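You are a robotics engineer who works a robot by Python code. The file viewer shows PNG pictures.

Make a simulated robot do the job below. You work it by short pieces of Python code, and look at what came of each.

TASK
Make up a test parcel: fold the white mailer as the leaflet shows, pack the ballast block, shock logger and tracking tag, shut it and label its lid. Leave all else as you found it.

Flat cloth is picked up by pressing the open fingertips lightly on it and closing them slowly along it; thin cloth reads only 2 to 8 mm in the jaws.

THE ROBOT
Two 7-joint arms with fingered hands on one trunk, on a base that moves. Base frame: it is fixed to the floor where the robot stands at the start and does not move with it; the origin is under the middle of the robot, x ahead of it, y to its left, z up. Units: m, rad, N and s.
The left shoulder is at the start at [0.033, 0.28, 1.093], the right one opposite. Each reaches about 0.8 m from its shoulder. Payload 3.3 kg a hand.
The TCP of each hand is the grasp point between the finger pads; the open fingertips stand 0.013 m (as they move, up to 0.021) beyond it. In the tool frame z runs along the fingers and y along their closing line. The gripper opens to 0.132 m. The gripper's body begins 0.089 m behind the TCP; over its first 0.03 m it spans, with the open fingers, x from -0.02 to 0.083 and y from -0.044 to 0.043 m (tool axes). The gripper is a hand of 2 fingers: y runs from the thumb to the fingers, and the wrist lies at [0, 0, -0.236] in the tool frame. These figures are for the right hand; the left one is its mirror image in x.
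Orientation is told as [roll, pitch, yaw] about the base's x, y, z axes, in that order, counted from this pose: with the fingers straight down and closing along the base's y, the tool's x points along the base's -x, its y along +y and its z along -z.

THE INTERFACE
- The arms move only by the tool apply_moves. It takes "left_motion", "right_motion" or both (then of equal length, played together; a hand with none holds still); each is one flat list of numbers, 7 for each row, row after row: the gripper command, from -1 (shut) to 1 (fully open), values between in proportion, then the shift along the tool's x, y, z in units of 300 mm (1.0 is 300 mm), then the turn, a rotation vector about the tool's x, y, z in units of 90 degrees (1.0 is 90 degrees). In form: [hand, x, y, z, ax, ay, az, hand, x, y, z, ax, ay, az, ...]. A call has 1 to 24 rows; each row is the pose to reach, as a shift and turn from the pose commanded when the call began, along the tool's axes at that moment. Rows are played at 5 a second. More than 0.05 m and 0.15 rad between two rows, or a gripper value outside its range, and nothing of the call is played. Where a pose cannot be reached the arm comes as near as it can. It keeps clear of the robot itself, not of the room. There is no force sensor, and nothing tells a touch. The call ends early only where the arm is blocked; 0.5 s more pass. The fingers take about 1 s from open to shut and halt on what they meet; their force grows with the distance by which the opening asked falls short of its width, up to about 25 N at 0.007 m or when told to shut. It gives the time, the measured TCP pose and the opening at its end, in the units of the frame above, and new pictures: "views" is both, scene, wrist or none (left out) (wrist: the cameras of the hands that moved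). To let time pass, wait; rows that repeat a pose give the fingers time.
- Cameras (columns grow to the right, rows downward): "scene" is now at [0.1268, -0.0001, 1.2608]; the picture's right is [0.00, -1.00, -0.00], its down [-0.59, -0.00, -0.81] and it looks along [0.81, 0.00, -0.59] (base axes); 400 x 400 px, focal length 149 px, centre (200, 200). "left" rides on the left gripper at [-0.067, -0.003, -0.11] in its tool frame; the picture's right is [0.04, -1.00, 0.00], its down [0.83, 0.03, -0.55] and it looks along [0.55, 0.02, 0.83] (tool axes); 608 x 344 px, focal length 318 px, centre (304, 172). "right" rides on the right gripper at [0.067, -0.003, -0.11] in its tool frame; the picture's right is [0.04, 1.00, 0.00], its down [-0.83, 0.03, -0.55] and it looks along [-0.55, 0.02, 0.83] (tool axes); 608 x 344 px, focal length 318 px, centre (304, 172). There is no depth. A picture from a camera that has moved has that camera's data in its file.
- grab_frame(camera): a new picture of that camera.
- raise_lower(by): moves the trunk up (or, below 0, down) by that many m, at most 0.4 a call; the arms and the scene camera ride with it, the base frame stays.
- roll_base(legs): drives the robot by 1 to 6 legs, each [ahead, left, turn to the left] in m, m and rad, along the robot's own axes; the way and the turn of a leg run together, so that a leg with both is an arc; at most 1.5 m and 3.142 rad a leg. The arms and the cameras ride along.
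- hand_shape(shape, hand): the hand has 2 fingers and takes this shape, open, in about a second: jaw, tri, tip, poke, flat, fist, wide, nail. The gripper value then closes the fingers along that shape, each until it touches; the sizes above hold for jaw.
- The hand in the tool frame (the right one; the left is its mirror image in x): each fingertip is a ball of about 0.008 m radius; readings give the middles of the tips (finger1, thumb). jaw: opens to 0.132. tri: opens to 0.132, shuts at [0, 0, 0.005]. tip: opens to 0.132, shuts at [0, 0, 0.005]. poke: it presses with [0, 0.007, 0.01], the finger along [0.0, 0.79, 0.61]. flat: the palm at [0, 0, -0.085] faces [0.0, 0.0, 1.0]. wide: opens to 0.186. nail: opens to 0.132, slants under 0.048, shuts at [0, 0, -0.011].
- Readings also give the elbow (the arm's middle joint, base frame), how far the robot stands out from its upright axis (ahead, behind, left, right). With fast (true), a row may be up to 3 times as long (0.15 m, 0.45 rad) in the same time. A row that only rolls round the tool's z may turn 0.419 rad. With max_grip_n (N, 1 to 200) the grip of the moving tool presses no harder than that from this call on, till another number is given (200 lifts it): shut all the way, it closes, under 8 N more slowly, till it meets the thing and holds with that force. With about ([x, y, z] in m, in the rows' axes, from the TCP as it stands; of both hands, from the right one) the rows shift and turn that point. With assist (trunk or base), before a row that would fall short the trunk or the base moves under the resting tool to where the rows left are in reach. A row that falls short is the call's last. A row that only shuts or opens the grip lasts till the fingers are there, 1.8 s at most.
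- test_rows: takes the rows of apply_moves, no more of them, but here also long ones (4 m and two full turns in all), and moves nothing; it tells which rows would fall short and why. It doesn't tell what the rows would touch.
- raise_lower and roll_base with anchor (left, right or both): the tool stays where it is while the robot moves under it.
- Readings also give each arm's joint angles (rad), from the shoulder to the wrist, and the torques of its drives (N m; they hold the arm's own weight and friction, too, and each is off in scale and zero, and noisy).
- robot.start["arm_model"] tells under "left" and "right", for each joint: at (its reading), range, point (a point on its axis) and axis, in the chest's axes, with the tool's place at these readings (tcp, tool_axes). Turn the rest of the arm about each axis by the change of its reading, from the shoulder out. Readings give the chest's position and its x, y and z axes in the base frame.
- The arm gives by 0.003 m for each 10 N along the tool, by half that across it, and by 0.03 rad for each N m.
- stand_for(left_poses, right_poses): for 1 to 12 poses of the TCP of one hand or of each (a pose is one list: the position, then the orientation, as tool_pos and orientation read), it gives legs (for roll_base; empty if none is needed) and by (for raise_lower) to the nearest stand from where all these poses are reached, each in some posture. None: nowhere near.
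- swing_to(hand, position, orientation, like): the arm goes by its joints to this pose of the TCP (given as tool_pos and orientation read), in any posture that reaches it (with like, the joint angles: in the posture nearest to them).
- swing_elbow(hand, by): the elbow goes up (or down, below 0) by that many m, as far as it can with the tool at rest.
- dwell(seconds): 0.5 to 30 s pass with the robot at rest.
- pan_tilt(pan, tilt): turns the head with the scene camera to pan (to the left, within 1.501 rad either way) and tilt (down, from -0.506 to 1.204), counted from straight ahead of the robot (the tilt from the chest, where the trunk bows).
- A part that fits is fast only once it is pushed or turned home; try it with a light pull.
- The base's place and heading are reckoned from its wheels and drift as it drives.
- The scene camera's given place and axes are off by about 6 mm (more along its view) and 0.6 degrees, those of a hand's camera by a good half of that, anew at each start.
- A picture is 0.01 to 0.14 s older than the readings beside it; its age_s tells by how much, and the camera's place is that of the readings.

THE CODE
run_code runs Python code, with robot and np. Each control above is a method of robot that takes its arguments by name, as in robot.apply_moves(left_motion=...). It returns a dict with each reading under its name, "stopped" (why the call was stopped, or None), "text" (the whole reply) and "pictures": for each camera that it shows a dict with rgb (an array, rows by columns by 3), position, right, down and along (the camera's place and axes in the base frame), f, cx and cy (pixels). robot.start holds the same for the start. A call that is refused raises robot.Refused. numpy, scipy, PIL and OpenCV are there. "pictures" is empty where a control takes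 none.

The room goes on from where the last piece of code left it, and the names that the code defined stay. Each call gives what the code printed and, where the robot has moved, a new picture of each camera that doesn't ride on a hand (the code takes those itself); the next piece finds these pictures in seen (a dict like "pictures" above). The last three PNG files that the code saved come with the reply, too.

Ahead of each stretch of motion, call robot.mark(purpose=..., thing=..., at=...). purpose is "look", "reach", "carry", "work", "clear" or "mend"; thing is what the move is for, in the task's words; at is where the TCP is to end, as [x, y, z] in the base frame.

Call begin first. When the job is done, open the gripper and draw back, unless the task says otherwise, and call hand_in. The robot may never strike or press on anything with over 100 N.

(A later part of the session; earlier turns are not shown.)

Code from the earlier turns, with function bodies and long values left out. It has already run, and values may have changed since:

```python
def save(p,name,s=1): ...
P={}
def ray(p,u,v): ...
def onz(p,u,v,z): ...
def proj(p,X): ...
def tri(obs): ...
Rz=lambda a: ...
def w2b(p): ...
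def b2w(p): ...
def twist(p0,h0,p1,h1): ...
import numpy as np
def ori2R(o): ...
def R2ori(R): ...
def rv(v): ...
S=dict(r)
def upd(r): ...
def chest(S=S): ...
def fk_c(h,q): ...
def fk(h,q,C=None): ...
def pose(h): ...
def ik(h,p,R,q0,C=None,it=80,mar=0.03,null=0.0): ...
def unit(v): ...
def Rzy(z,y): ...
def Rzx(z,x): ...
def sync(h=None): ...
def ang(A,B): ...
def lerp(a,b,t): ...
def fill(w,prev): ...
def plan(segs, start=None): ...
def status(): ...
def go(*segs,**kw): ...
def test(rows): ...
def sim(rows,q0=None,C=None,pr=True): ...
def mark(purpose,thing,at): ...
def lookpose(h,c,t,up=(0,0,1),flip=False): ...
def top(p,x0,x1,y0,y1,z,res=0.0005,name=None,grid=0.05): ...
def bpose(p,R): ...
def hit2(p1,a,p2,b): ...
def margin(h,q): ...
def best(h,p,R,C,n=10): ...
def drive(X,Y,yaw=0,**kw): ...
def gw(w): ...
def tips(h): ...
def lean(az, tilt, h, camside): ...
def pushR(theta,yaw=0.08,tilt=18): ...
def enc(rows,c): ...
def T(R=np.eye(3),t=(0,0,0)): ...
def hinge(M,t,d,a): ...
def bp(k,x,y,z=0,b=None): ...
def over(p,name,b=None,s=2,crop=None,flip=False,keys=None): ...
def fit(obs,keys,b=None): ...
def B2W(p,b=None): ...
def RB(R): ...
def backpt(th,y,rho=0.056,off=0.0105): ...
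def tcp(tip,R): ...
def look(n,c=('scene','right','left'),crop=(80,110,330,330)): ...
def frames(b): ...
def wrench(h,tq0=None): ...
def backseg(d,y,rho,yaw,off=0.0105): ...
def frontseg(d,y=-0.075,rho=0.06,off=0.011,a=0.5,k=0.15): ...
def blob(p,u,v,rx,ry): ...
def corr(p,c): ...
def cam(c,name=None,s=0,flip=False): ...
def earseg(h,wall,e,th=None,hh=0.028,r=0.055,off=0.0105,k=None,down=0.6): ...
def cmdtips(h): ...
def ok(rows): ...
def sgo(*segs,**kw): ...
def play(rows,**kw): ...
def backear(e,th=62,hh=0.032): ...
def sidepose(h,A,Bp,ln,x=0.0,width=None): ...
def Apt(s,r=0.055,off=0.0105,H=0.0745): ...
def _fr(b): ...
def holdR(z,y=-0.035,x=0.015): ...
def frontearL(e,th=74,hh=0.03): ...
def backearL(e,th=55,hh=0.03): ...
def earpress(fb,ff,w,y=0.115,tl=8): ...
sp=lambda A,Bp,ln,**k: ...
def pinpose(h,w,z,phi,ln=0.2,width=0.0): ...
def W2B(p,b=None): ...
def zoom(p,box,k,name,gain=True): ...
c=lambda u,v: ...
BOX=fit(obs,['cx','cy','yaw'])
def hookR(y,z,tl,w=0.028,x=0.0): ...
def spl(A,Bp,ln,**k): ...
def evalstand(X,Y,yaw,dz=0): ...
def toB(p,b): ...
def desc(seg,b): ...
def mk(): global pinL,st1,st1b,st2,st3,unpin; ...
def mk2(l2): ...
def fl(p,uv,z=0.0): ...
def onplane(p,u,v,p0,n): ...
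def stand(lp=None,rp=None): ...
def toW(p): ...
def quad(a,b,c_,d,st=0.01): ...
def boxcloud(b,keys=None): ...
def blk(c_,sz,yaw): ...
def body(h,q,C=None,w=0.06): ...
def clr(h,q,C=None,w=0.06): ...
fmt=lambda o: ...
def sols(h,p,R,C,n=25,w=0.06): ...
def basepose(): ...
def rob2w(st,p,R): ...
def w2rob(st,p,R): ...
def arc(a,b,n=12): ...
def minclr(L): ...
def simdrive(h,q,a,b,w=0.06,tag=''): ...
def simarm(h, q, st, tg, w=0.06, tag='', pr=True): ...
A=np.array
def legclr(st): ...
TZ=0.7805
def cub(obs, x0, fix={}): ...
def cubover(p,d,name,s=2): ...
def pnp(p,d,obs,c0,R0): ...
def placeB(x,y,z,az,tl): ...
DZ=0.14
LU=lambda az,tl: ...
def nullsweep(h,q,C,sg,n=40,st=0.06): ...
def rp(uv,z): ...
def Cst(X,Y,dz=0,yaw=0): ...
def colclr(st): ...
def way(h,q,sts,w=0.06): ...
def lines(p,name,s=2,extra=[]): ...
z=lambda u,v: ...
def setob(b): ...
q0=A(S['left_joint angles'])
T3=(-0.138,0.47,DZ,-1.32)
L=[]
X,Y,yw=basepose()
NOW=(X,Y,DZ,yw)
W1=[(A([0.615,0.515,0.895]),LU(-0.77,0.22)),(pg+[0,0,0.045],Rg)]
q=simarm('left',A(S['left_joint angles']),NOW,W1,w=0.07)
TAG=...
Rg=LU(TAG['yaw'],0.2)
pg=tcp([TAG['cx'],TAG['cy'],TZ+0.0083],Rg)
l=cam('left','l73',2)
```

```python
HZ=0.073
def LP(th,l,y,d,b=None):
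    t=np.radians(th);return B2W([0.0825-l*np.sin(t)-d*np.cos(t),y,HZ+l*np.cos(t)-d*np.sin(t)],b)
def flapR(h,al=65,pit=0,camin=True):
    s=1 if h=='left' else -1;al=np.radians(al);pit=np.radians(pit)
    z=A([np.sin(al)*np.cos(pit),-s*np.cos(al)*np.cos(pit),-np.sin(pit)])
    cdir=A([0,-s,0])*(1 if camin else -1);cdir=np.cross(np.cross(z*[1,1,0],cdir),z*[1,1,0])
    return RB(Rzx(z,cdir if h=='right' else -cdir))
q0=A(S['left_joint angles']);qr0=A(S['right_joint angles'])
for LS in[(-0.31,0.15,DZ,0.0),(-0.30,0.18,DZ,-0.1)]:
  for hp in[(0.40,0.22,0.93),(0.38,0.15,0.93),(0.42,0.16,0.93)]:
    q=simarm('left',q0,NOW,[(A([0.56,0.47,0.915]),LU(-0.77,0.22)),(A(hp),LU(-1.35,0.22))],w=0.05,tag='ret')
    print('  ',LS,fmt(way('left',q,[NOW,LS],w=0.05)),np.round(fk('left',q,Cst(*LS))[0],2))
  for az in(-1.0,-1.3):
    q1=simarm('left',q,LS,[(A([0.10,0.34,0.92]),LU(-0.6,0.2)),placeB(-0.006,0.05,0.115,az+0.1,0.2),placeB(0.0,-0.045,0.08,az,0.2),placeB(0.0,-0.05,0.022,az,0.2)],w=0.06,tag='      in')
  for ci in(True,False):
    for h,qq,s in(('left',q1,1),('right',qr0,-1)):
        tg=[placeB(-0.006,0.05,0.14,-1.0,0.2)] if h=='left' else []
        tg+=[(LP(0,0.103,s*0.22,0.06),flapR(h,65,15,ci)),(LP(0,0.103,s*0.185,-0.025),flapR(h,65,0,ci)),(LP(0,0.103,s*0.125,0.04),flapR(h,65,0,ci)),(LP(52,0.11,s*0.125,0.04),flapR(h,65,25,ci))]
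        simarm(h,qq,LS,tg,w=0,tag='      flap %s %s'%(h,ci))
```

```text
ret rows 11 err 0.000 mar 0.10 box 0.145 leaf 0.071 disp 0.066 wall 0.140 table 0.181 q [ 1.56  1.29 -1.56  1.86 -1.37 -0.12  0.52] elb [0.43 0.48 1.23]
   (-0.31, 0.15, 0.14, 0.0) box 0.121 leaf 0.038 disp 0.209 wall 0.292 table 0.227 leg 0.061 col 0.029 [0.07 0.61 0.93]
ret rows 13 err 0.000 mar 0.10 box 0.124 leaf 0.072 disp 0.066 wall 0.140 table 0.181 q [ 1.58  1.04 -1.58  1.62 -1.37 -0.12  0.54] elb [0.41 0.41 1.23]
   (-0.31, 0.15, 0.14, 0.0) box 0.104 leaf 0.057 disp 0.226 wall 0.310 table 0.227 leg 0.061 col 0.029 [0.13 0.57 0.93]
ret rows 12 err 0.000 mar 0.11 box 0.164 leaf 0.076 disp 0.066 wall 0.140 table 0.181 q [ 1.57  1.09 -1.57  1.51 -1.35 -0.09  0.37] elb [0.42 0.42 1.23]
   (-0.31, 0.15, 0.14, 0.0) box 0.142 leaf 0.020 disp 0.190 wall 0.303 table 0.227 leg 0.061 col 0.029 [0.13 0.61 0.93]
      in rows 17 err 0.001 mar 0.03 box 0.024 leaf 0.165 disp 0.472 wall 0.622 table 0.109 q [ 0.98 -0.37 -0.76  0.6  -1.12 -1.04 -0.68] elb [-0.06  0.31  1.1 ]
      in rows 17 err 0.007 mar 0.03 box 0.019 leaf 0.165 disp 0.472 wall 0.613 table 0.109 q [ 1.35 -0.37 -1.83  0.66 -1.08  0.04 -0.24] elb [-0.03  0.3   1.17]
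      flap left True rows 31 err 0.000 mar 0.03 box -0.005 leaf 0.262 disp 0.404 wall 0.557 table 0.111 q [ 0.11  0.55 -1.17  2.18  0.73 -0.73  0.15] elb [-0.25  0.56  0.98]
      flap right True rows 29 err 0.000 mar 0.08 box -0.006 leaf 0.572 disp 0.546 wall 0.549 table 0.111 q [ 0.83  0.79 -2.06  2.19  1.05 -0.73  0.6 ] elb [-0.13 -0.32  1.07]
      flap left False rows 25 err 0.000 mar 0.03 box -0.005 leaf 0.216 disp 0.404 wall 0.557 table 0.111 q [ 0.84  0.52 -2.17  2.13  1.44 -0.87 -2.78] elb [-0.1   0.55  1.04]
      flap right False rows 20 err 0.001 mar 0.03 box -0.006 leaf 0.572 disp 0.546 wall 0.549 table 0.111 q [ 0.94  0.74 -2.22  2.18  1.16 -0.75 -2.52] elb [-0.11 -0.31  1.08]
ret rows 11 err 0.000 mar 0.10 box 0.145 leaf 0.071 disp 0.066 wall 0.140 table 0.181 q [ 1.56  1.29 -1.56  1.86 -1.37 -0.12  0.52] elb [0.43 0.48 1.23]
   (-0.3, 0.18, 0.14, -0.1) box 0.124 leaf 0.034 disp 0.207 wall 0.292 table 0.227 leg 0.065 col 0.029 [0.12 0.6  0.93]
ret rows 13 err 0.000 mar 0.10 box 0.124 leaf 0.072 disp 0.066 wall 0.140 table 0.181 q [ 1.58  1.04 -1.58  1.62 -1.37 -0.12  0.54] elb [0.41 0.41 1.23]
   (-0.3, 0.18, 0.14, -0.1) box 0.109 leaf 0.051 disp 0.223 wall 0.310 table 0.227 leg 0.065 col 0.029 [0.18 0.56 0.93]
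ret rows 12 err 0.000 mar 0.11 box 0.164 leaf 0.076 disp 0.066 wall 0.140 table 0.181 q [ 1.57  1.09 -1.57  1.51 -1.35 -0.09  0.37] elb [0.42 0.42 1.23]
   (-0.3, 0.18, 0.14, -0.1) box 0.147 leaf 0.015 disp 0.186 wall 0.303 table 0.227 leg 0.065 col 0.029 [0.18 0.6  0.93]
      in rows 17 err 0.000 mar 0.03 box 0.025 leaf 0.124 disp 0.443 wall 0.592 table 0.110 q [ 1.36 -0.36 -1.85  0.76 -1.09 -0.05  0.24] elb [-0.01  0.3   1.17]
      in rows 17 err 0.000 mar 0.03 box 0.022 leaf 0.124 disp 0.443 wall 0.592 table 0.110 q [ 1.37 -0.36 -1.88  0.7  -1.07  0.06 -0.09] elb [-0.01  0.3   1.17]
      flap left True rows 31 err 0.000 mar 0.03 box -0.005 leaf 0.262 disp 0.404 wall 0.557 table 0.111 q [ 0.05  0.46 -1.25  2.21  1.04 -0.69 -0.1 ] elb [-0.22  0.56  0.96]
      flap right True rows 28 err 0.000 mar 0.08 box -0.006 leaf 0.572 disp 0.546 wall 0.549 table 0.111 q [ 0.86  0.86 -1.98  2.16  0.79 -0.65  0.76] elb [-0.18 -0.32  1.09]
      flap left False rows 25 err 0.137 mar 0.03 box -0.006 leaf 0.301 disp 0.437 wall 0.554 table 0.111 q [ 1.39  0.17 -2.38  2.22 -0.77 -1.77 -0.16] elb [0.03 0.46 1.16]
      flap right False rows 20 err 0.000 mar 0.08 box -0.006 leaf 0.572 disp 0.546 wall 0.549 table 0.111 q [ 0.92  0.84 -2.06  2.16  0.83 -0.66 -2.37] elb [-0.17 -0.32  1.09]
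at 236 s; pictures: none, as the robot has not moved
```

```python
for LS in[(-0.315,0.12,DZ,-0.2),(-0.32,0.10,DZ,-0.1),(-0.33,0.14,DZ,-0.3)]:
  for hp in[(0.38,0.20,0.93),(0.36,0.16,0.93),(0.40,0.25,0.93)]:
    q=simarm('left',q0,NOW,[(A([0.56,0.47,0.915]),LU(-0.77,0.22)),(A(hp),LU(-1.35,0.22))],w=0.05,pr=False)
    print('  ',LS,hp,fmt(way('left',q,[NOW,LS],w=0.05)),np.round(fk('left',q,Cst(*LS))[0],2))
  for az in(-1.2,):
    q1=simarm('left',q,LS,[(A([0.10,0.34,0.92]),LU(-0.6,0.2)),placeB(-0.006,0.05,0.115,az+0.1,0.2),placeB(0.0,-0.04,0.08,az,0.2),placeB(0.0,-0.045,0.022,az,0.2)],w=0.06,tag='      in')
  for h,qq,s in(('left',q1,1),('right',qr0,-1)):
    for ci in(True,):
        tg=[placeB(-0.006,0.05,0.14,-1.0,0.2)] if h=='left' else []
        tg+=[(LP(0,0.103,s*0.22,0.06),flapR(h,65,15,ci)),(LP(0,0.103,s*0.185,-0.025),flapR(h,65,0,ci)),(LP(0,0.103,s*0.125,0.04),flapR(h,65,0,ci)),(LP(52,0.11,s*0.125,0.04),flapR(h,65,25,ci))]
        for t in tg: qq=simarm(h,qq,LS,[t],w=0,tag='      flap %s'%(h,))
```

```text
(-0.315, 0.12, 0.14, -0.2) (0.38, 0.2, 0.93) box 0.061 leaf 0.110 disp 0.237 wall 0.296 table 0.227 leg 0.078 col 0.029 [0.15 0.47 0.93]
   (-0.315, 0.12, 0.14, -0.2) (0.36, 0.16, 0.93) box 0.037 leaf 0.134 disp 0.260 wall 0.308 table 0.227 leg 0.078 col 0.029 [0.18 0.43 0.93]
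   (-0.315, 0.12, 0.14, -0.2) (0.4, 0.25, 0.93) box 0.092 leaf 0.080 disp 0.209 wall 0.289 table 0.227 leg 0.078 col 0.029 [0.12 0.51 0.93]
      in rows 15 err 0.000 mar 0.06 box 0.022 leaf 0.180 disp 0.472 wall 0.616 table 0.110 q [ 1.36  0.08 -1.75  1.25 -1.11 -0.18  0.14] elb [0.04 0.33 1.16]
      flap left rows 4 err 0.000 mar 0.05 box 0.042 leaf 0.343 disp 0.513 wall 0.630 table 0.139 q [ 1.56  0.43 -1.55  1.83 -1.42 -0.13  0.59] elb [0.05 0.43 1.23]
      flap left rows 17 err 0.000 mar 0.10 box 0.057 leaf 0.284 disp 0.481 wall 0.641 table 0.158 q [ 0.37  1.28 -1.6   2.35  1.08 -0.39  0.61] elb [-0.15  0.65  1.13]
      flap left rows 3 err 0.000 mar 0.30 box 0.004 leaf 0.262 disp 0.404 wall 0.557 table 0.122 q [ 0.48  1.   -1.52  1.9   1.06 -0.23  0.78] elb [-0.11  0.6   1.07]
      flap left rows 3 err 0.000 mar 0.22 box -0.005 leaf 0.290 disp 0.429 wall 0.578 table 0.127 q [ 0.36  0.82 -1.56  2.06  1.24 -0.25  0.41] elb [-0.13  0.56  1.03]
      flap left rows 4 err 0.000 mar 0.16 box 0.018 leaf 0.355 disp 0.494 wall 0.638 table 0.111 q [ 0.25  0.8  -1.6   2.32  1.3  -0.64  0.13] elb [-0.15  0.57  1.02]
      flap right rows 18 err 0.000 mar 0.09 box 0.064 leaf 0.667 disp 0.634 wall 0.631 table 1.000 q [ 0.95  0.86 -1.7   1.98  0.42 -0.43  1.01] elb [-0.22 -0.39  1.11]
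      flap right rows 3 err 0.000 mar 0.68 box 0.004 leaf 0.610 disp 0.546 wall 0.549 table 0.157 q [ 0.87  0.52 -1.64  1.45  0.62 -0.12  1.02] elb [-0.18 -0.32  1.06]
      flap right rows 3 err 0.000 mar 0.68 box -0.006 leaf 0.572 disp 0.550 wall 0.571 table 0.129 q [ 0.76  0.48 -1.71  1.7   0.79 -0.28  0.76] elb [-0.19 -0.3   1.03]
      flap right rows 4 err 0.000 mar 0.51 box 0.018 leaf 0.578 disp 0.577 wall 0.632 table 0.111 q [ 0.79  0.59 -1.75  2.01  0.54 -0.75  0.79] elb [-0.2  -0.33  1.05]
   (-0.32, 0.1, 0.14, -0.1) (0.38, 0.2, 0.93) box 0.067 leaf 0.102 disp 0.237 wall 0.296 table 0.227 leg 0.077 col 0.029 [0.11 0.49 0.93]
   (-0.32, 0.1, 0.14, -0.1) (0.36, 0.16, 0.93) box 0.043 leaf 0.127 disp 0.259 wall 0.308 table 0.227 leg 0.077 col 0.029 [0.14 0.46 0.93]
   (-0.32, 0.1, 0.14, -0.1) (0.4, 0.25, 0.93) box 0.098 leaf 0.073 disp 0.209 wall 0.289 table 0.227 leg 0.077 col 0.029 [0.07 0.53 0.93]
      in rows 15 err 0.000 mar 0.08 box 0.022 leaf 0.208 disp 0.477 wall 0.616 table 0.110 q [ 1.37 -0.01 -1.77  1.12 -1.1  -0.11  0.01] elb [0.01 0.32 1.17]
      flap left rows 4 err 0.000 mar 0.07 box 0.042 leaf 0.373 disp 0.513 wall 0.633 table 0.139 q [ 1.57  0.36 -1.56  1.7  -1.39 -0.1   0.43] elb [0.02 0.42 1.23]
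      flap left rows 17 err 0.000 mar 0.13 box 0.057 leaf 0.284 disp 0.481 wall 0.641 table 0.158 q [ 0.42  1.27 -1.45  2.25  0.8  -0.39  0.78] elb [-0.2   0.64  1.13]
      flap left rows 3 err 0.000 mar 0.39 box 0.004 leaf 0.262 disp 0.404 wall 0.557 table 0.125 q [ 0.49  0.95 -1.39  1.81  0.84 -0.17  0.85] elb [-0.15  0.59  1.07]
      flap left rows 3 err 0.000 mar 0.45 box -0.005 leaf 0.290 disp 0.429 wall 0.578 table 0.127 q [ 0.37  0.82 -1.45  2.    1.02 -0.24  0.52] elb [-0.17  0.56  1.03]
      flap left rows 4 err 0.000 mar 0.25 box 0.018 leaf 0.355 disp 0.494 wall 0.638 table 0.111 q [ 0.3   0.86 -1.5   2.26  1.   -0.67  0.34] elb [-0.19  0.57  1.03]
      flap right rows 18 err 0.000 mar 0.09 box 0.064 leaf 0.667 disp 0.634 wall 0.631 table 1.000 q [ 0.95  0.9  -1.79  2.06  0.59 -0.52  0.94] elb [-0.19 -0.41  1.11]
      flap right rows 3 err 0.000 mar 0.60 box 0.004 leaf 0.610 disp 0.546 wall 0.549 table 0.157 q [ 0.87  0.58 -1.72  1.53  0.75 -0.22  1.  ] elb [-0.15 -0.34  1.06]
      flap right rows 3 err 0.000 mar 0.52 box -0.006 leaf 0.572 disp 0.550 wall 0.571 table 0.129 q [ 0.76  0.5  -1.78  1.74  0.95 -0.35  0.7 ] elb [-0.16 -0.31  1.03]
      flap right rows 4 err 0.000 mar 0.47 box 0.018 leaf 0.578 disp 0.577 wall 0.632 table 0.111 q [ 0.77  0.58 -1.82  2.04  0.77 -0.82  0.66] elb [-0.17 -0.34  1.04]
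   (-0.33, 0.14, 0.14, -0.3) (0.38, 0.2, 0.93) box 0.047 leaf 0.125 disp 0.239 wall 0.296 table 0.227 leg 0.098 col 0.029 [0.17 0.44 0.93]
   (-0.33, 0.14, 0.14, -0.3) (0.36, 0.16, 0.93) box 0.019 leaf 0.148 disp 0.264 wall 0.308 table 0.227 leg 0.098 col 0.029 [0.2  0.4  0.93]
   (-0.33, 0.14, 0.14, -0.3) (0.4, 0.25, 0.93) box 0.080 leaf 0.092 disp 0.209 wall 0.289 table 0.227 leg 0.098 col 0.029 [0.14 0.48 0.93]
      in rows 14 err 0.000 mar 0.05 box 0.022 leaf 0.176 disp 0.455 wall 0.616 table 0.110 q [ 1.36  0.14 -1.74  1.26 -1.11 -0.19  0.18] elb [0.05 0.33 1.16]
      flap left rows 4 err 0.000 mar 0.04 box 0.042 leaf 0.333 disp 0.513 wall 0.629 table 0.139 q [ 1.56  0.5  -1.55  1.86 -1.43 -0.14  0.65] elb [0.07 0.43 1.23]
      flap left rows 17 err 0.000 mar 0.10 box 0.057 leaf 0.284 disp 0.481 wall 0.641 table 0.158 q [ 0.36  1.25 -1.69  2.38  1.27 -0.4   0.51] elb [-0.11  0.65  1.12]
      flap left rows 3 err 0.000 mar 0.22 box 0.004 leaf 0.262 disp 0.404 wall 0.557 table 0.121 q [ 0.48  1.02 -1.6   1.92  1.21 -0.28  0.75] elb [-0.08  0.6   1.08]
      flap left rows 3 err 0.000 mar 0.07 box -0.005 leaf 0.290 disp 0.429 wall 0.578 table 0.127 q [ 0.37  0.81 -1.63  2.07  1.4  -0.27  0.36] elb [-0.1   0.56  1.03]
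      flap left rows 4 err 0.000 mar 0.03 box 0.018 leaf 0.355 disp 0.494 wall 0.638 table 0.111 q [ 0.2   0.76 -1.56  2.32  1.44 -0.62  0.03] elb [-0.13  0.56  1.01]
      flap right rows 17 err 0.000 mar 0.09 box 0.064 leaf 0.667 disp 0.634 wall 0.631 table 1.000 q [ 0.96  0.75 -1.57  1.81  0.21 -0.3   1.08] elb [-0.26 -0.36  1.1 ]
      flap right rows 3 err 0.000 mar 0.78 box 0.004 leaf 0.610 disp 0.546 wall 0.549 table 0.157 q [ 0.88  0.38 -1.52  1.24  0.45  0.04  1.04] elb [-0.21 -0.28  1.05]
      flap right rows 3 err 0.000 mar 0.81 box -0.006 leaf 0.572 disp 0.550 wall 0.571 table 0.129 q [ 0.77  0.41 -1.59  1.56  0.58 -0.17  0.84] elb [-0.24 -0.28  1.03]
      flap right rows 4 err 0.000 mar 0.62 box 0.018 leaf 0.578 disp 0.577 wall 0.632 table 0.111 q [ 0.83  0.55 -1.64  1.89  0.26 -0.64  0.93] elb [-0.25 -0.31  1.05]
at 236 s; pictures: none, as the robot has not moved
```

```python
LS=(-0.32,0.105,DZ,-0.1)
sgo(dict(left=(A([0.56,0.47,0.915]),LU(-0.77,0.22),-1)),dict(left=(A([0.39,0.22,0.93]),LU(-1.35,0.22),-1)))
q=A(S['left_joint angles']);o=way('left',q,[NOW,LS],w=0.05);print(fmt(o));print(fmt(way('right',A(S['right_joint angles']),[NOW,LS])))
if min(o['box'],o['leaf'])>0.04:
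    drive(LS[0],LS[1],LS[3]);X,Y,yw=basepose();NOW=(X,Y,DZ,yw);status();look(74,('scene','left','right'),crop=(70,130,320,350))
```

```text
box 0.084 leaf 0.085 disp 0.223 wall 0.292 table 0.227 leg 0.077 col 0.029
box 0.263 leaf 0.687 disp 0.836 wall 0.741 table 1.000 leg 0.077 col 0.029
base [-0.3211  0.1042  0.    ] -0.08699999999999997 None {'cut short': 'leg 1'}
left p [0.0943 0.5176 0.9313] err [0. 0. 0.] aerr 0.000 w 0.0457 q [1.538, 1.292, -1.532, 1.902, -1.381, -0.136, 0.567] tq [8.61, 0.61, 6.32, 0.64, 0.11, -0.1, -0.01]
right p [-0.0158 -0.2054  1.1097] err [0. 0. 0.] aerr 0.000 w 0.0284 q [2.29, 0.944, -1.787, 2.047, -1.443, 0.63, -0.36] tq [6.85, -4.99, 3.8, -3.35, 0.3, -0.1, 0.02]
at 243 s; pictures: scene, scene.png, left.png, right.png
```

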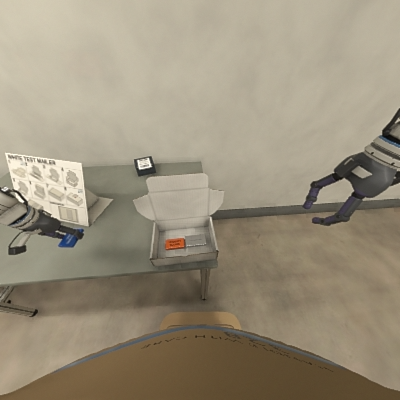

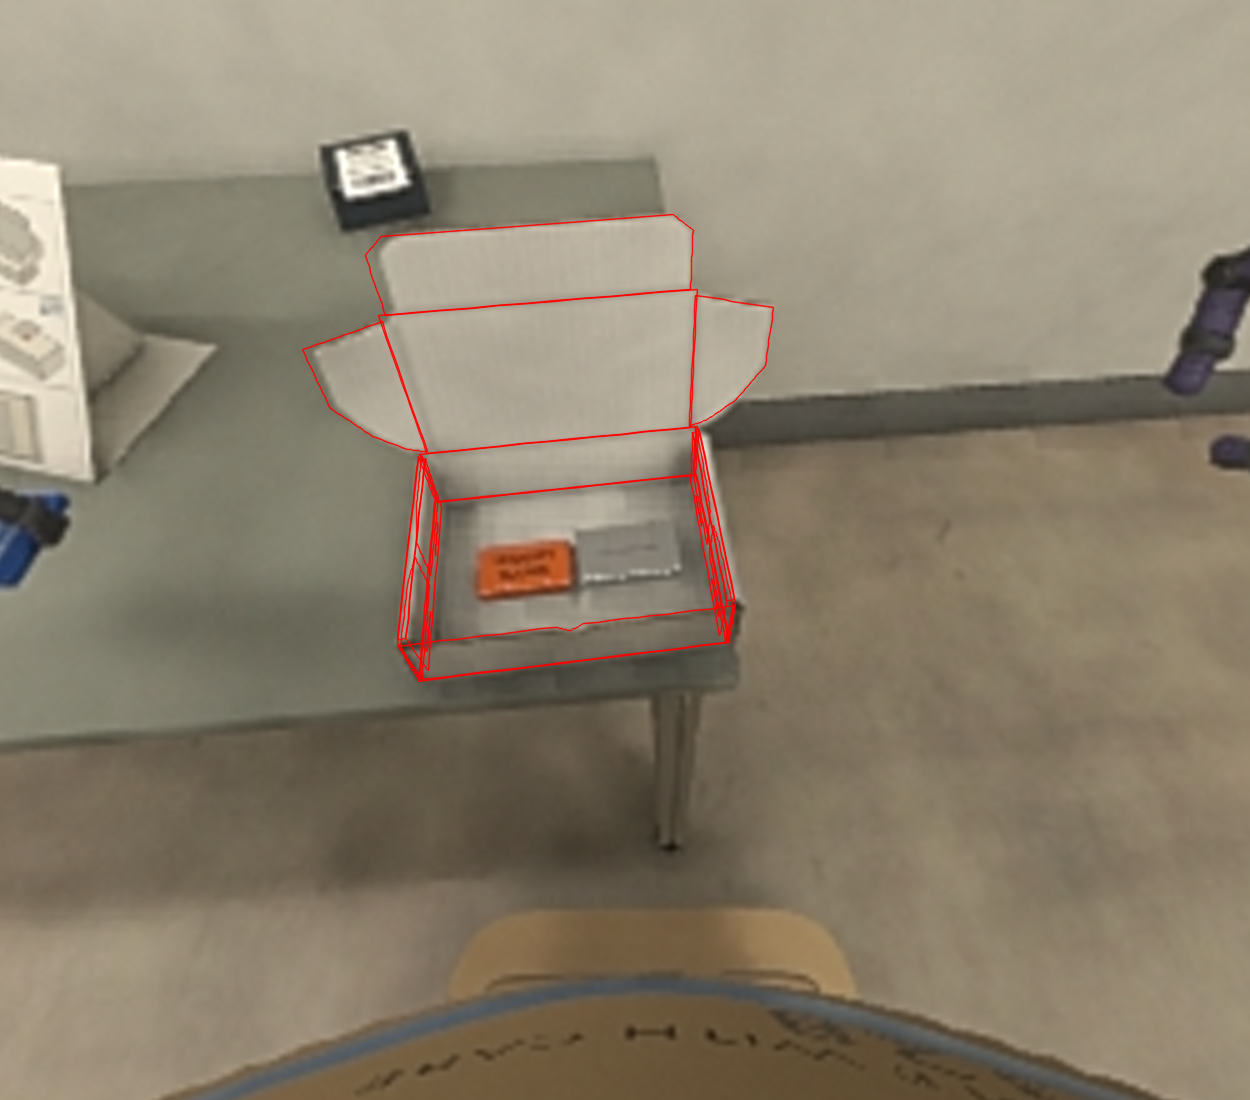

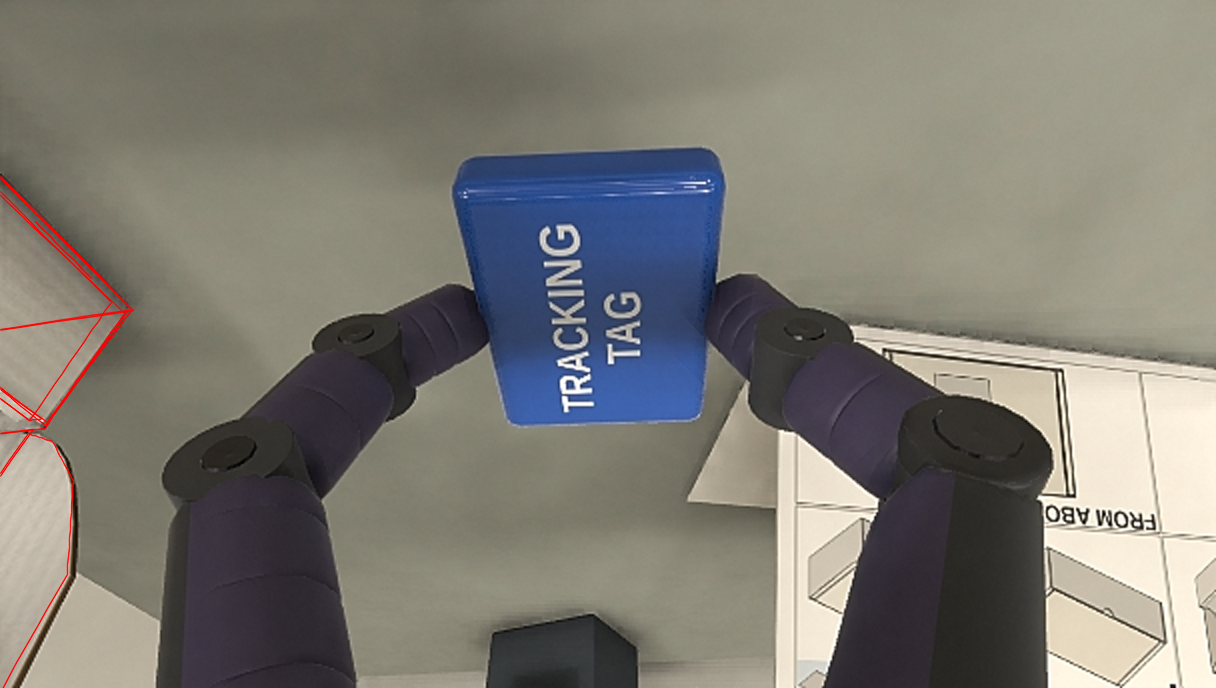

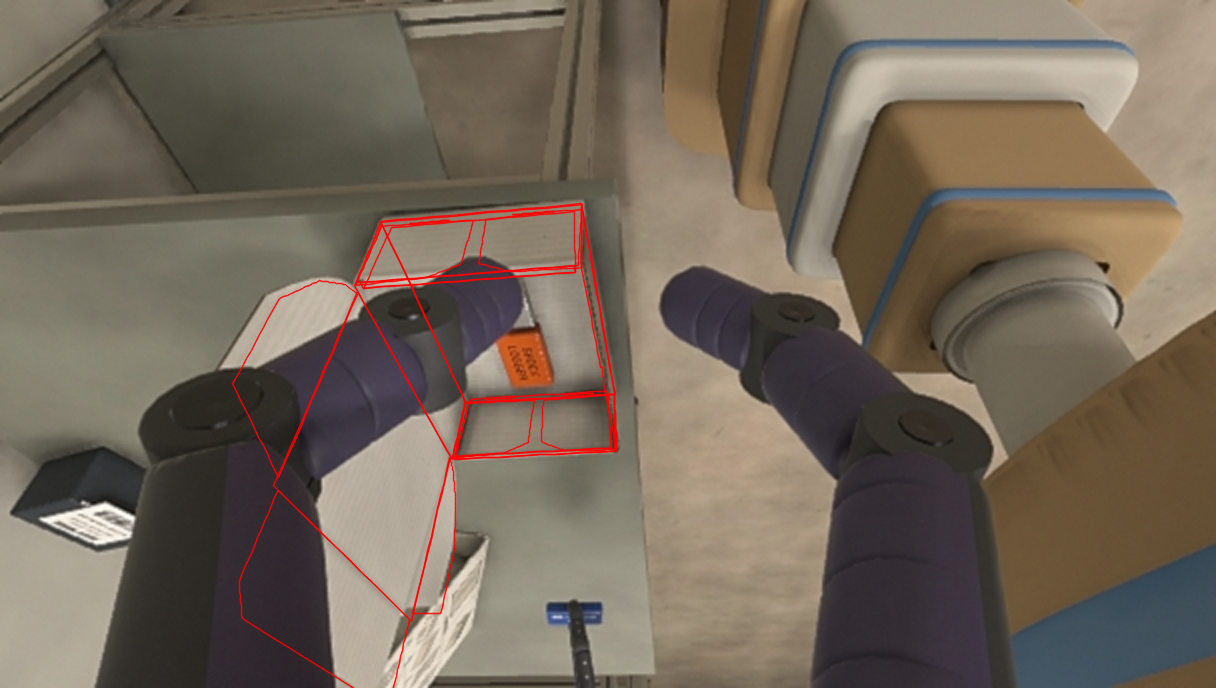

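```python
BOX.update(cy=BOX['cy']-0.003,cx=BOX['cx']+0.001);setob(BOX)
W1=[(A([0.095,0.34,0.92]),LU(-0.7,0.2)),placeB(-0.006,0.05,0.115,-1.35,0.2),placeB(0.001,-0.035,0.085,-1.48,0.2),placeB(0.003,-0.047,0.04,-1.5,0.2)]
simarm('left',A(S['left_joint angles']),NOW,W1,w=0.06)
sgo(*[dict(left=(p,R,-1)) for p,R in W1])
status();look(75,('left',));
```

```text
rows 15 err 0.000 mar 0.08 box 0.020 leaf 0.200 disp 0.478 wall 0.606 table 0.128 q [ 1.42 -0.09 -1.78  0.97 -1.13  0.04 -0.35] elb [0.   0.3  1.18]
left p [0.1125 0.0797 0.8272] err [ 0.3 -0.7 -1.2] aerr 0.006 w 0.0457 q [1.466, -0.058, -1.885, 1.08, -1.047, 0.077, -0.234] tq [15.24, 0.35, 5.46, 0.7, 0.13, -0.07, 0.06]
right p [-0.0158 -0.2077  1.1097] err [-0.1 -2.4  0. ] aerr 0.002 w 0.0284 q [2.297, 0.942, -1.791, 2.051, -1.44, 0.634, -0.354] tq [7.22, -4.53, 4.07, -3.01, 0.32, -0.02, 0.07]
at 247 s; pictures: scene, left.png
```

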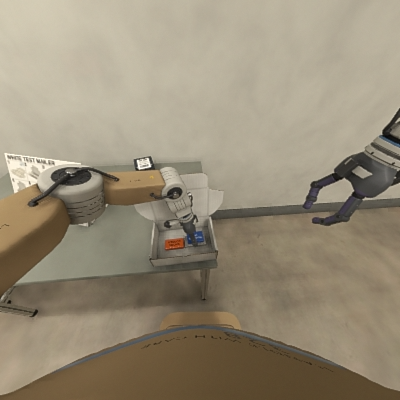

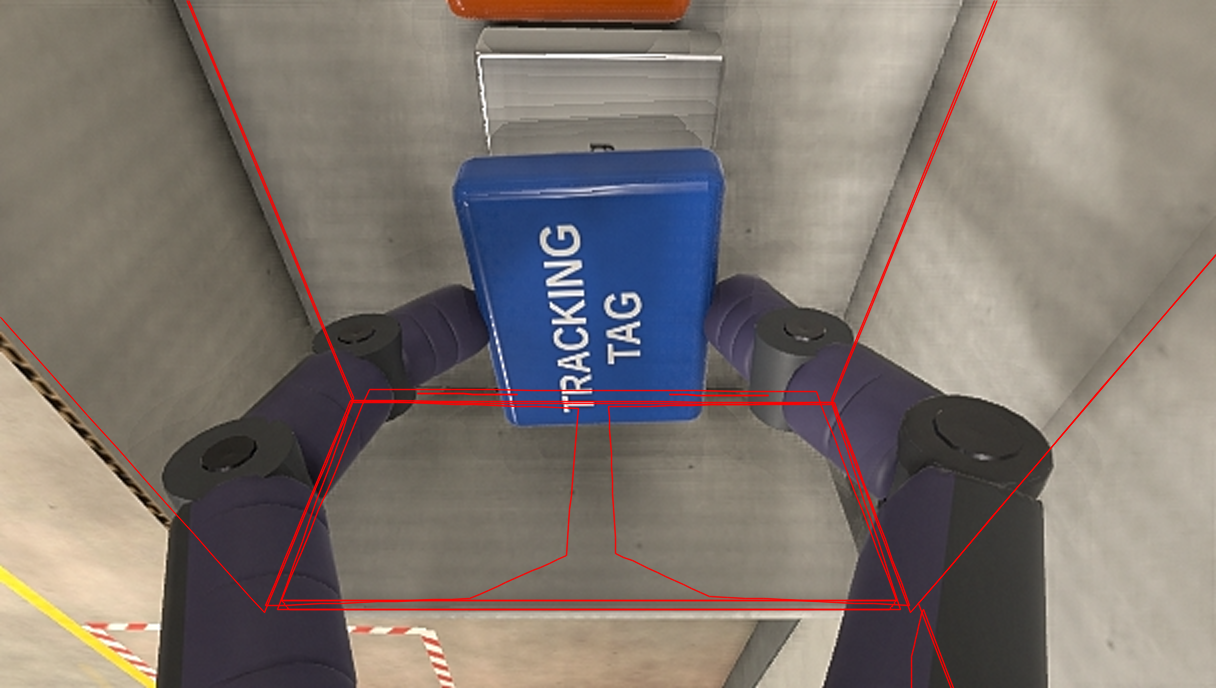

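```python
p1,R1=placeB(0.003,-0.047,0.0222,-1.5,0.2)
sgo(dict(left=(p1,R1,-1),n=2),dict(left=(p1,R1,gw(0.064))))
mark('clear','tracking tag',B2W([-0.01,0.03,0.125]))
up1=[(*placeB(0.0,-0.035,0.075,-1.48,0.2),gw(0.064)),(*placeB(-0.015,0.04,0.13,-1.25,0.3),gw(0.05))]
pre={h:(LP(0,0.103,s*0.215,0.055),flapR(h,65,8,True),-1) for h,s in(('left',1),('right',-1))}
q=simarm('left',A(S['left_joint angles']),NOW,[u[:2] for u in up1]+[pre['left'][:2]],w=0.04)
simarm('right',A(S['right_joint angles']),NOW,[pre['right'][:2]],w=0.02)
sgo(*[dict(left=u) for u in up1])
cam('left','l76');save(P['l76'],'z1.png',2)
print(ok(plan([dict(pre)])))
```

```text
rows 23 err 0.000 mar 0.29 box 0.029 leaf 0.282 disp 0.474 wall 0.614 table 0.136 q [ 0.42  1.15 -1.5   2.14  0.92 -0.28  0.72] elb [-0.19  0.63  1.1 ]
 rows 19 err 0.000 mar 0.09 box 0.056 leaf 0.663 disp 0.628 wall 0.625 table 1.000 q [ 0.85  0.87 -1.78  1.97  0.76 -0.37  0.86] elb [-0.19 -0.39  1.09]
True
at 250 s; pictures: scene, z1.png
```

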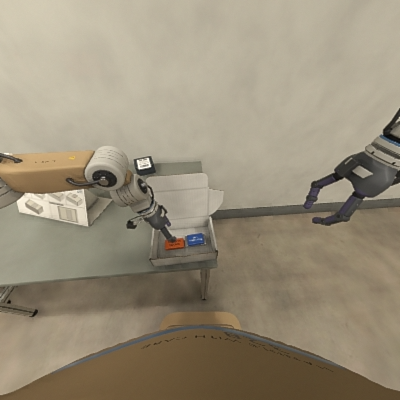

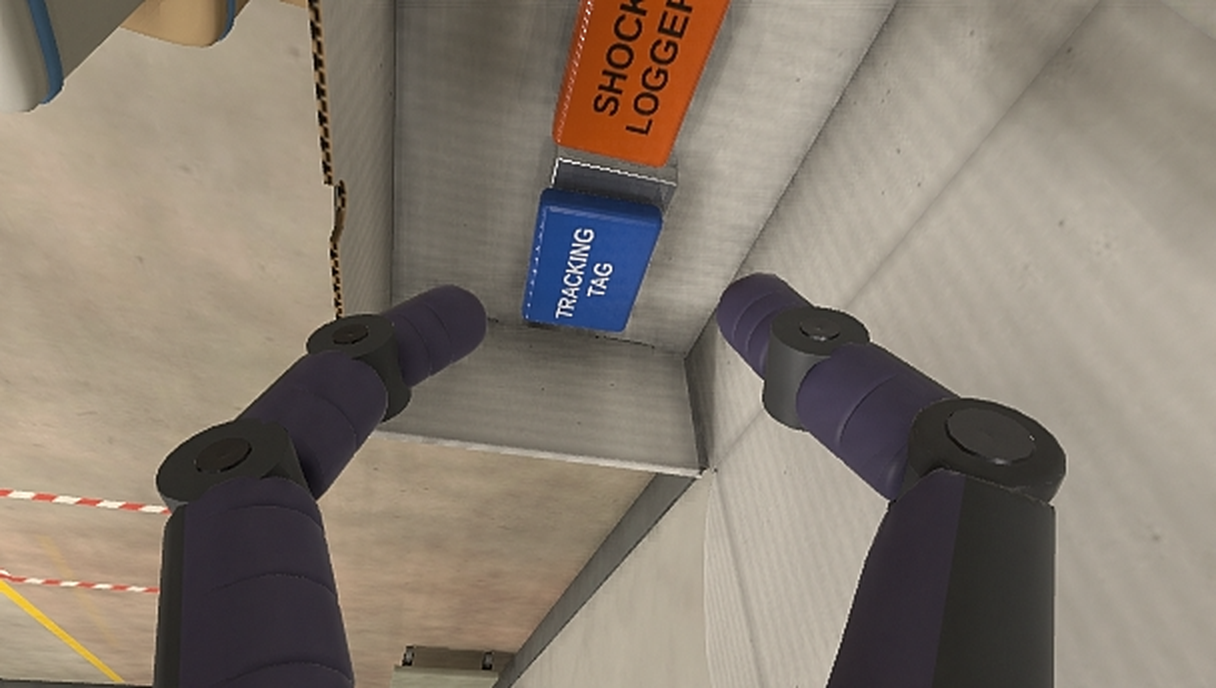

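```python
mark('reach','white mailer: dust flaps',pre['right'][0])
sgo(dict(pre))
status();look(77,('scene','left','right'),crop=(70,130,320,350));
```

```text
left p [0.1291 0.3427 0.9572] err [-1.4  0.8 -2.3] aerr 0.004 w 0.0001 q [0.464, 1.169, -1.59, 2.149, 0.97, -0.26, 0.724] tq [5.55, 6.42, 4.47, 4.35, 0.83, 0.46, 0.04]
right p [ 0.1412 -0.0889  0.9595] err [ 0.4 -1.   0. ] aerr 0.004 w 0.0 q [0.906, 0.86, -1.873, 1.976, 0.81, -0.379, 0.862] tq [6.66, 1.61, 3.82, 2.54, 0.92, 0.38, 0.05]
at 255 s; pictures: scene, scene.png, left.png, right.png
```

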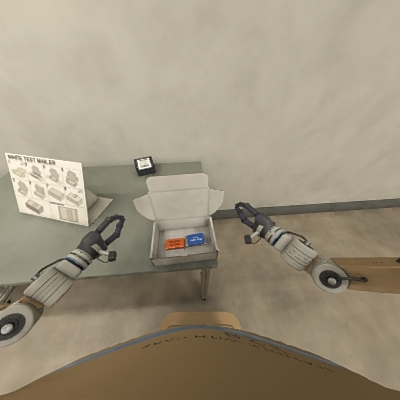

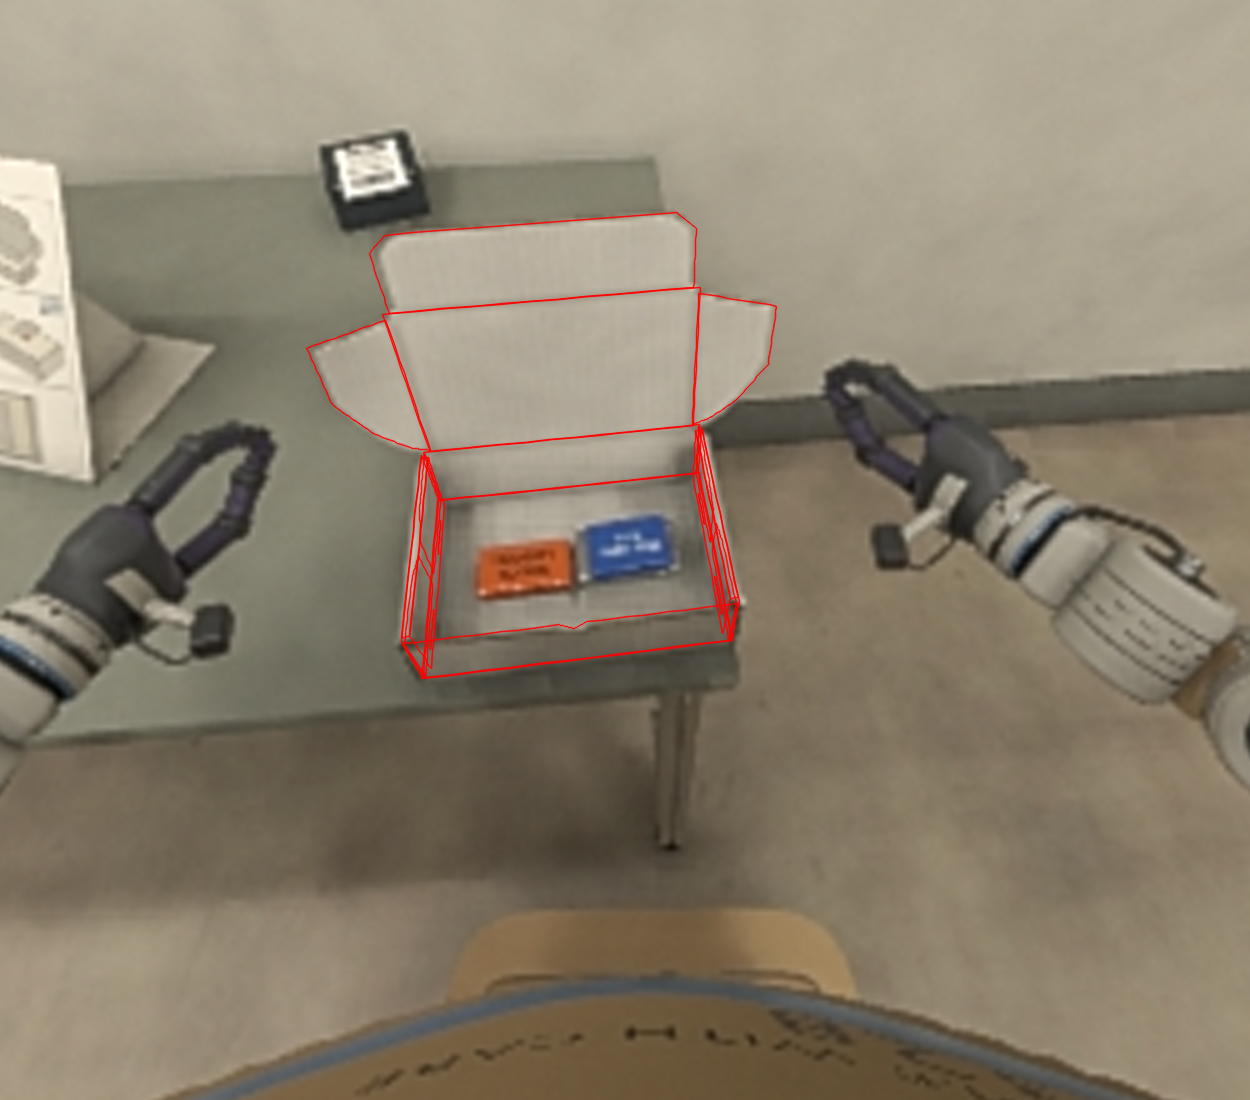

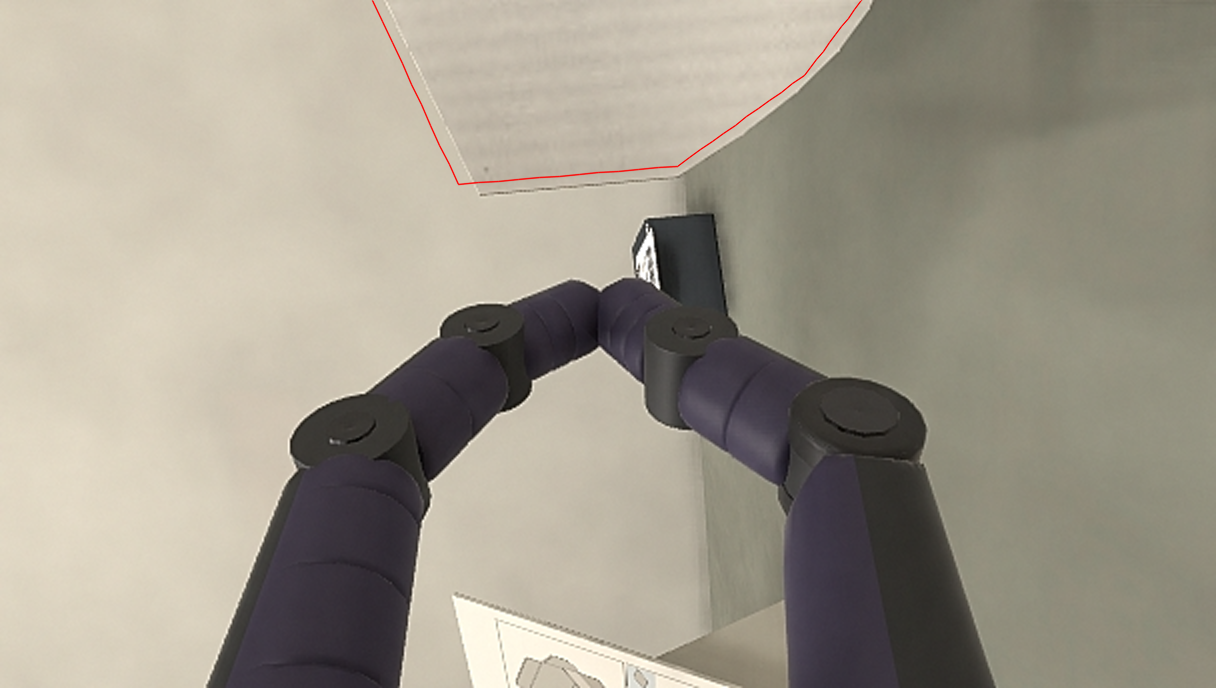

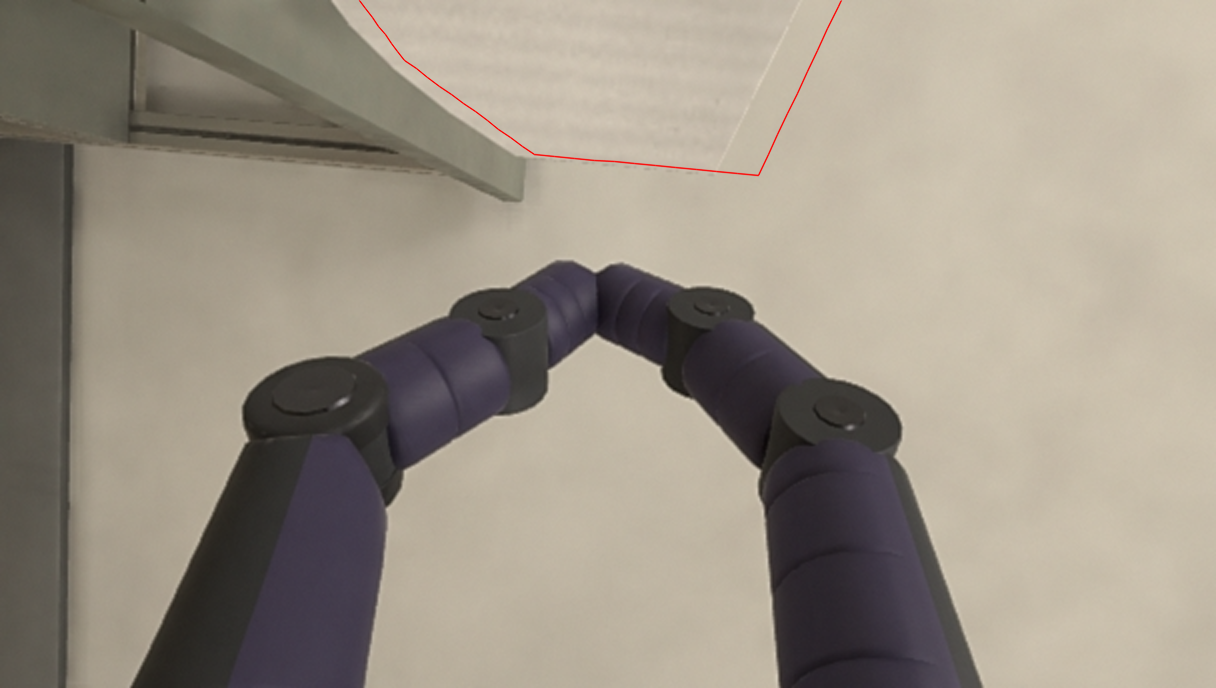

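```python
s=P['s77'];zoom(s,(125,168,235,228),11,'z1.png');zoom(P['r74'],(90,120,200,200),10,'z2.png');zoom(P['l74'],(0,200,60,344),7,'z3.png')
```

```text
at 255 s; pictures: z1.png, z2.png, z3.png
```

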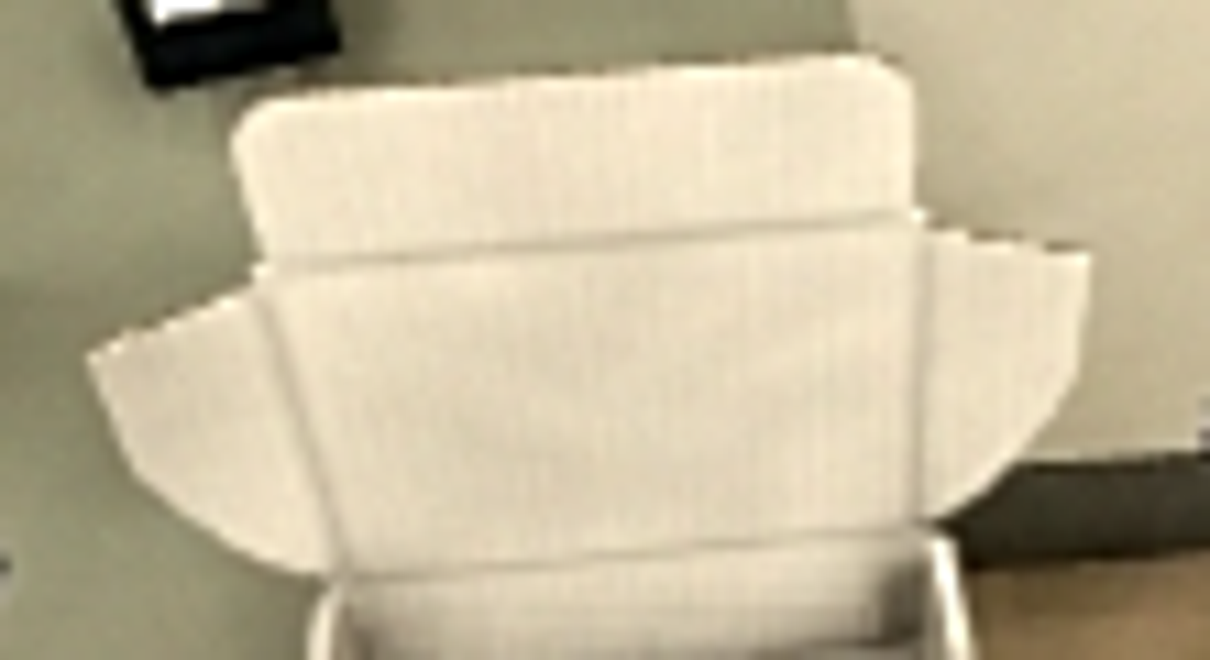

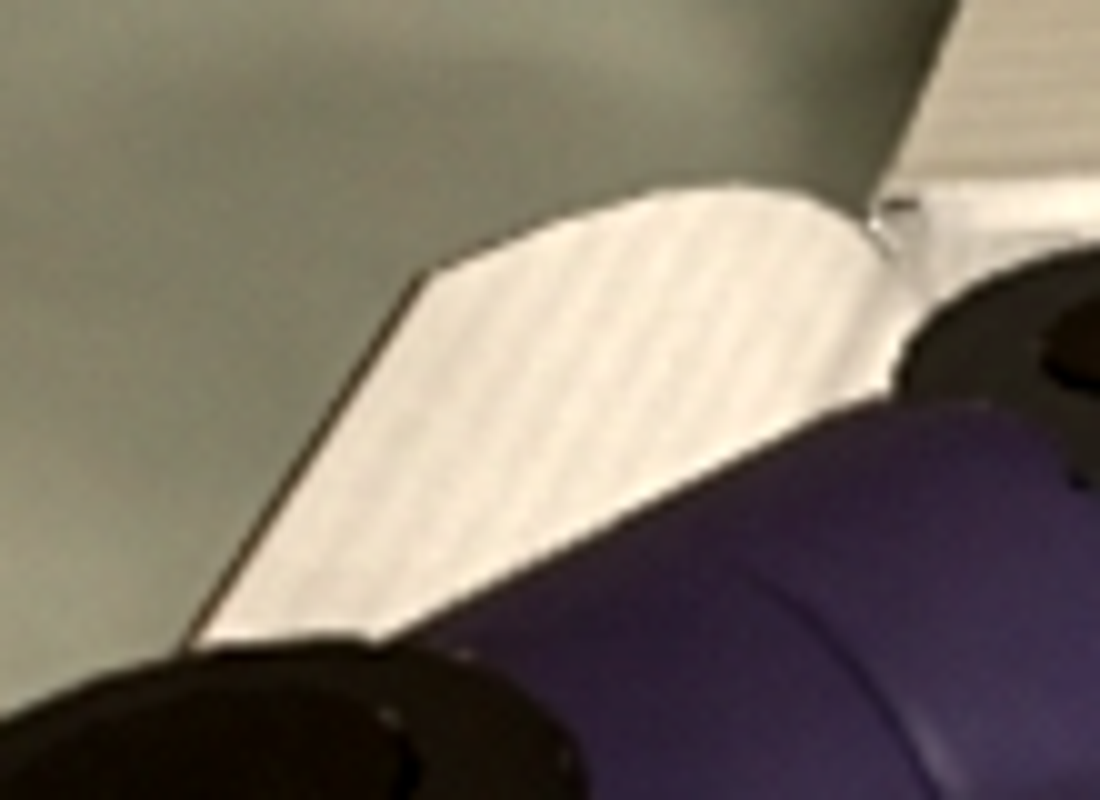

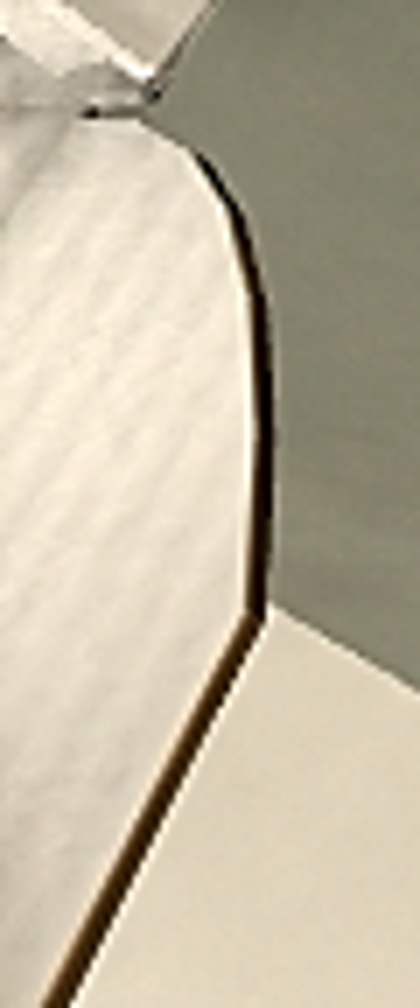

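```python
z=lambda u,v:(125+u/11,168+v/11)
for nm,ob in [('L top',[(P['l77'],240,97),(s,*z(85,355))]),('L low',[(P['l77'],341.5,87.5),(s,*z(132,475)),(P['l74'],247/7,200+615/7)]),('L low2',[(P['l77'],341.5,87.5),(P['l74'],247/7,200+615/7)]),
              ('R top',[(P['r77'],359,84),(s,*z(1092,252))]),('R low',[(P['r77'],263.5,78.5),(P['r74'],90+43.2,120+27.2)]),('R low2',[(P['r77'],263.5,78.5),(s,*z(1076,378))])]:
    X,res=tri(ob);print(nm,W2B(X),res)
```

```text
L top [0.0932 0.1795 0.2016] [array([ 1.7, -4. ]), array([-0.7, -0.2])]
L low [0.0891 0.1799 0.1414] [array([-0.2, -2.6]), array([-0.3, -0.1]), array([ 1. , -0.9])]
L low2 [0.0876 0.1815 0.1423] [array([-0.9, -0.1]), array([ 0.5, -0.8])]
R top [ 0.1024 -0.1776  0.1979] [array([0.7, 2.2]), array([-0.3,  0.2])]
R low [ 0.0955 -0.1783  0.1401] [array([ 1.1, -0.9]), array([-0. , -0.7])]
R low2 [ 0.0953 -0.1783  0.1392] [array([-0.5, -1.1]), array([ 0.1, -0.1])]
at 255 s; pictures: none, as the robot has not moved
```

```python
YC=0.0013;XH=0.0845
def LPt(th,l,y,d):
    t=np.radians(th);return A([XH-l*np.sin(t)-d*np.cos(t),y,HZ+l*np.cos(t)-d*np.sin(t)])
def both(x,y,z,pit=0,al=65,dxr=0):
    o={}
    for h,s_ in(('left',1),('right',-1)):
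        R=flapR(h,al,pit,True);o[h]=(tcp(B2W([x+(dxr if s_<0 else 0),YC+s_*y,z]),R),R,-1)
    return o
def edge(th,dl,l=0.10):
    d=np.radians(dl);E=LPt(th,l,0.1165+0.063*np.cos(d)+0.0015*np.sin(d),0.063*np.sin(d)-0.0015*np.cos(d))
    return both(E[0]+0.0273,E[1]-0.0006,E[2])
fold1=[both(0.095,0.199,0.173,2,dxr=0.006),both(0.119,0.185,0.173,0,dxr=0.008),dict(edge(11,6),v=0.015),dict(edge(9,30),v=0.012)]
mark('work','white mailer: fold dust flaps in',fold1[-1]['right'][0])
sgo(*fold1)
BOX.update(b=88.3,lid=10.7,dl=30,dr=30)
status();look(78,('scene','left','right'),crop=(110,150,270,290));
```

```text
left p [0.1651 0.3057 0.952 ] err [-0.6  3.4  1.5] aerr 0.007 w 0.0001 q [0.469, 0.932, -1.546, 1.904, 1.026, -0.175, 0.717] tq [5.49, 2.16, 2.61, 4.66, -1.16, 0.96, 0.07]
right p [ 0.1746 -0.0481  0.953 ] err [ 0.6 -3.9  2.5] aerr 0.005 w 0.0 q [0.82, 0.632, -1.813, 1.691, 0.913, -0.267, 0.864] tq [6.2, -3.55, 1.84, 3.3, -0.57, 0.86, 0.07]
at 257 s; pictures: scene, scene.png, left.png, right.png
```

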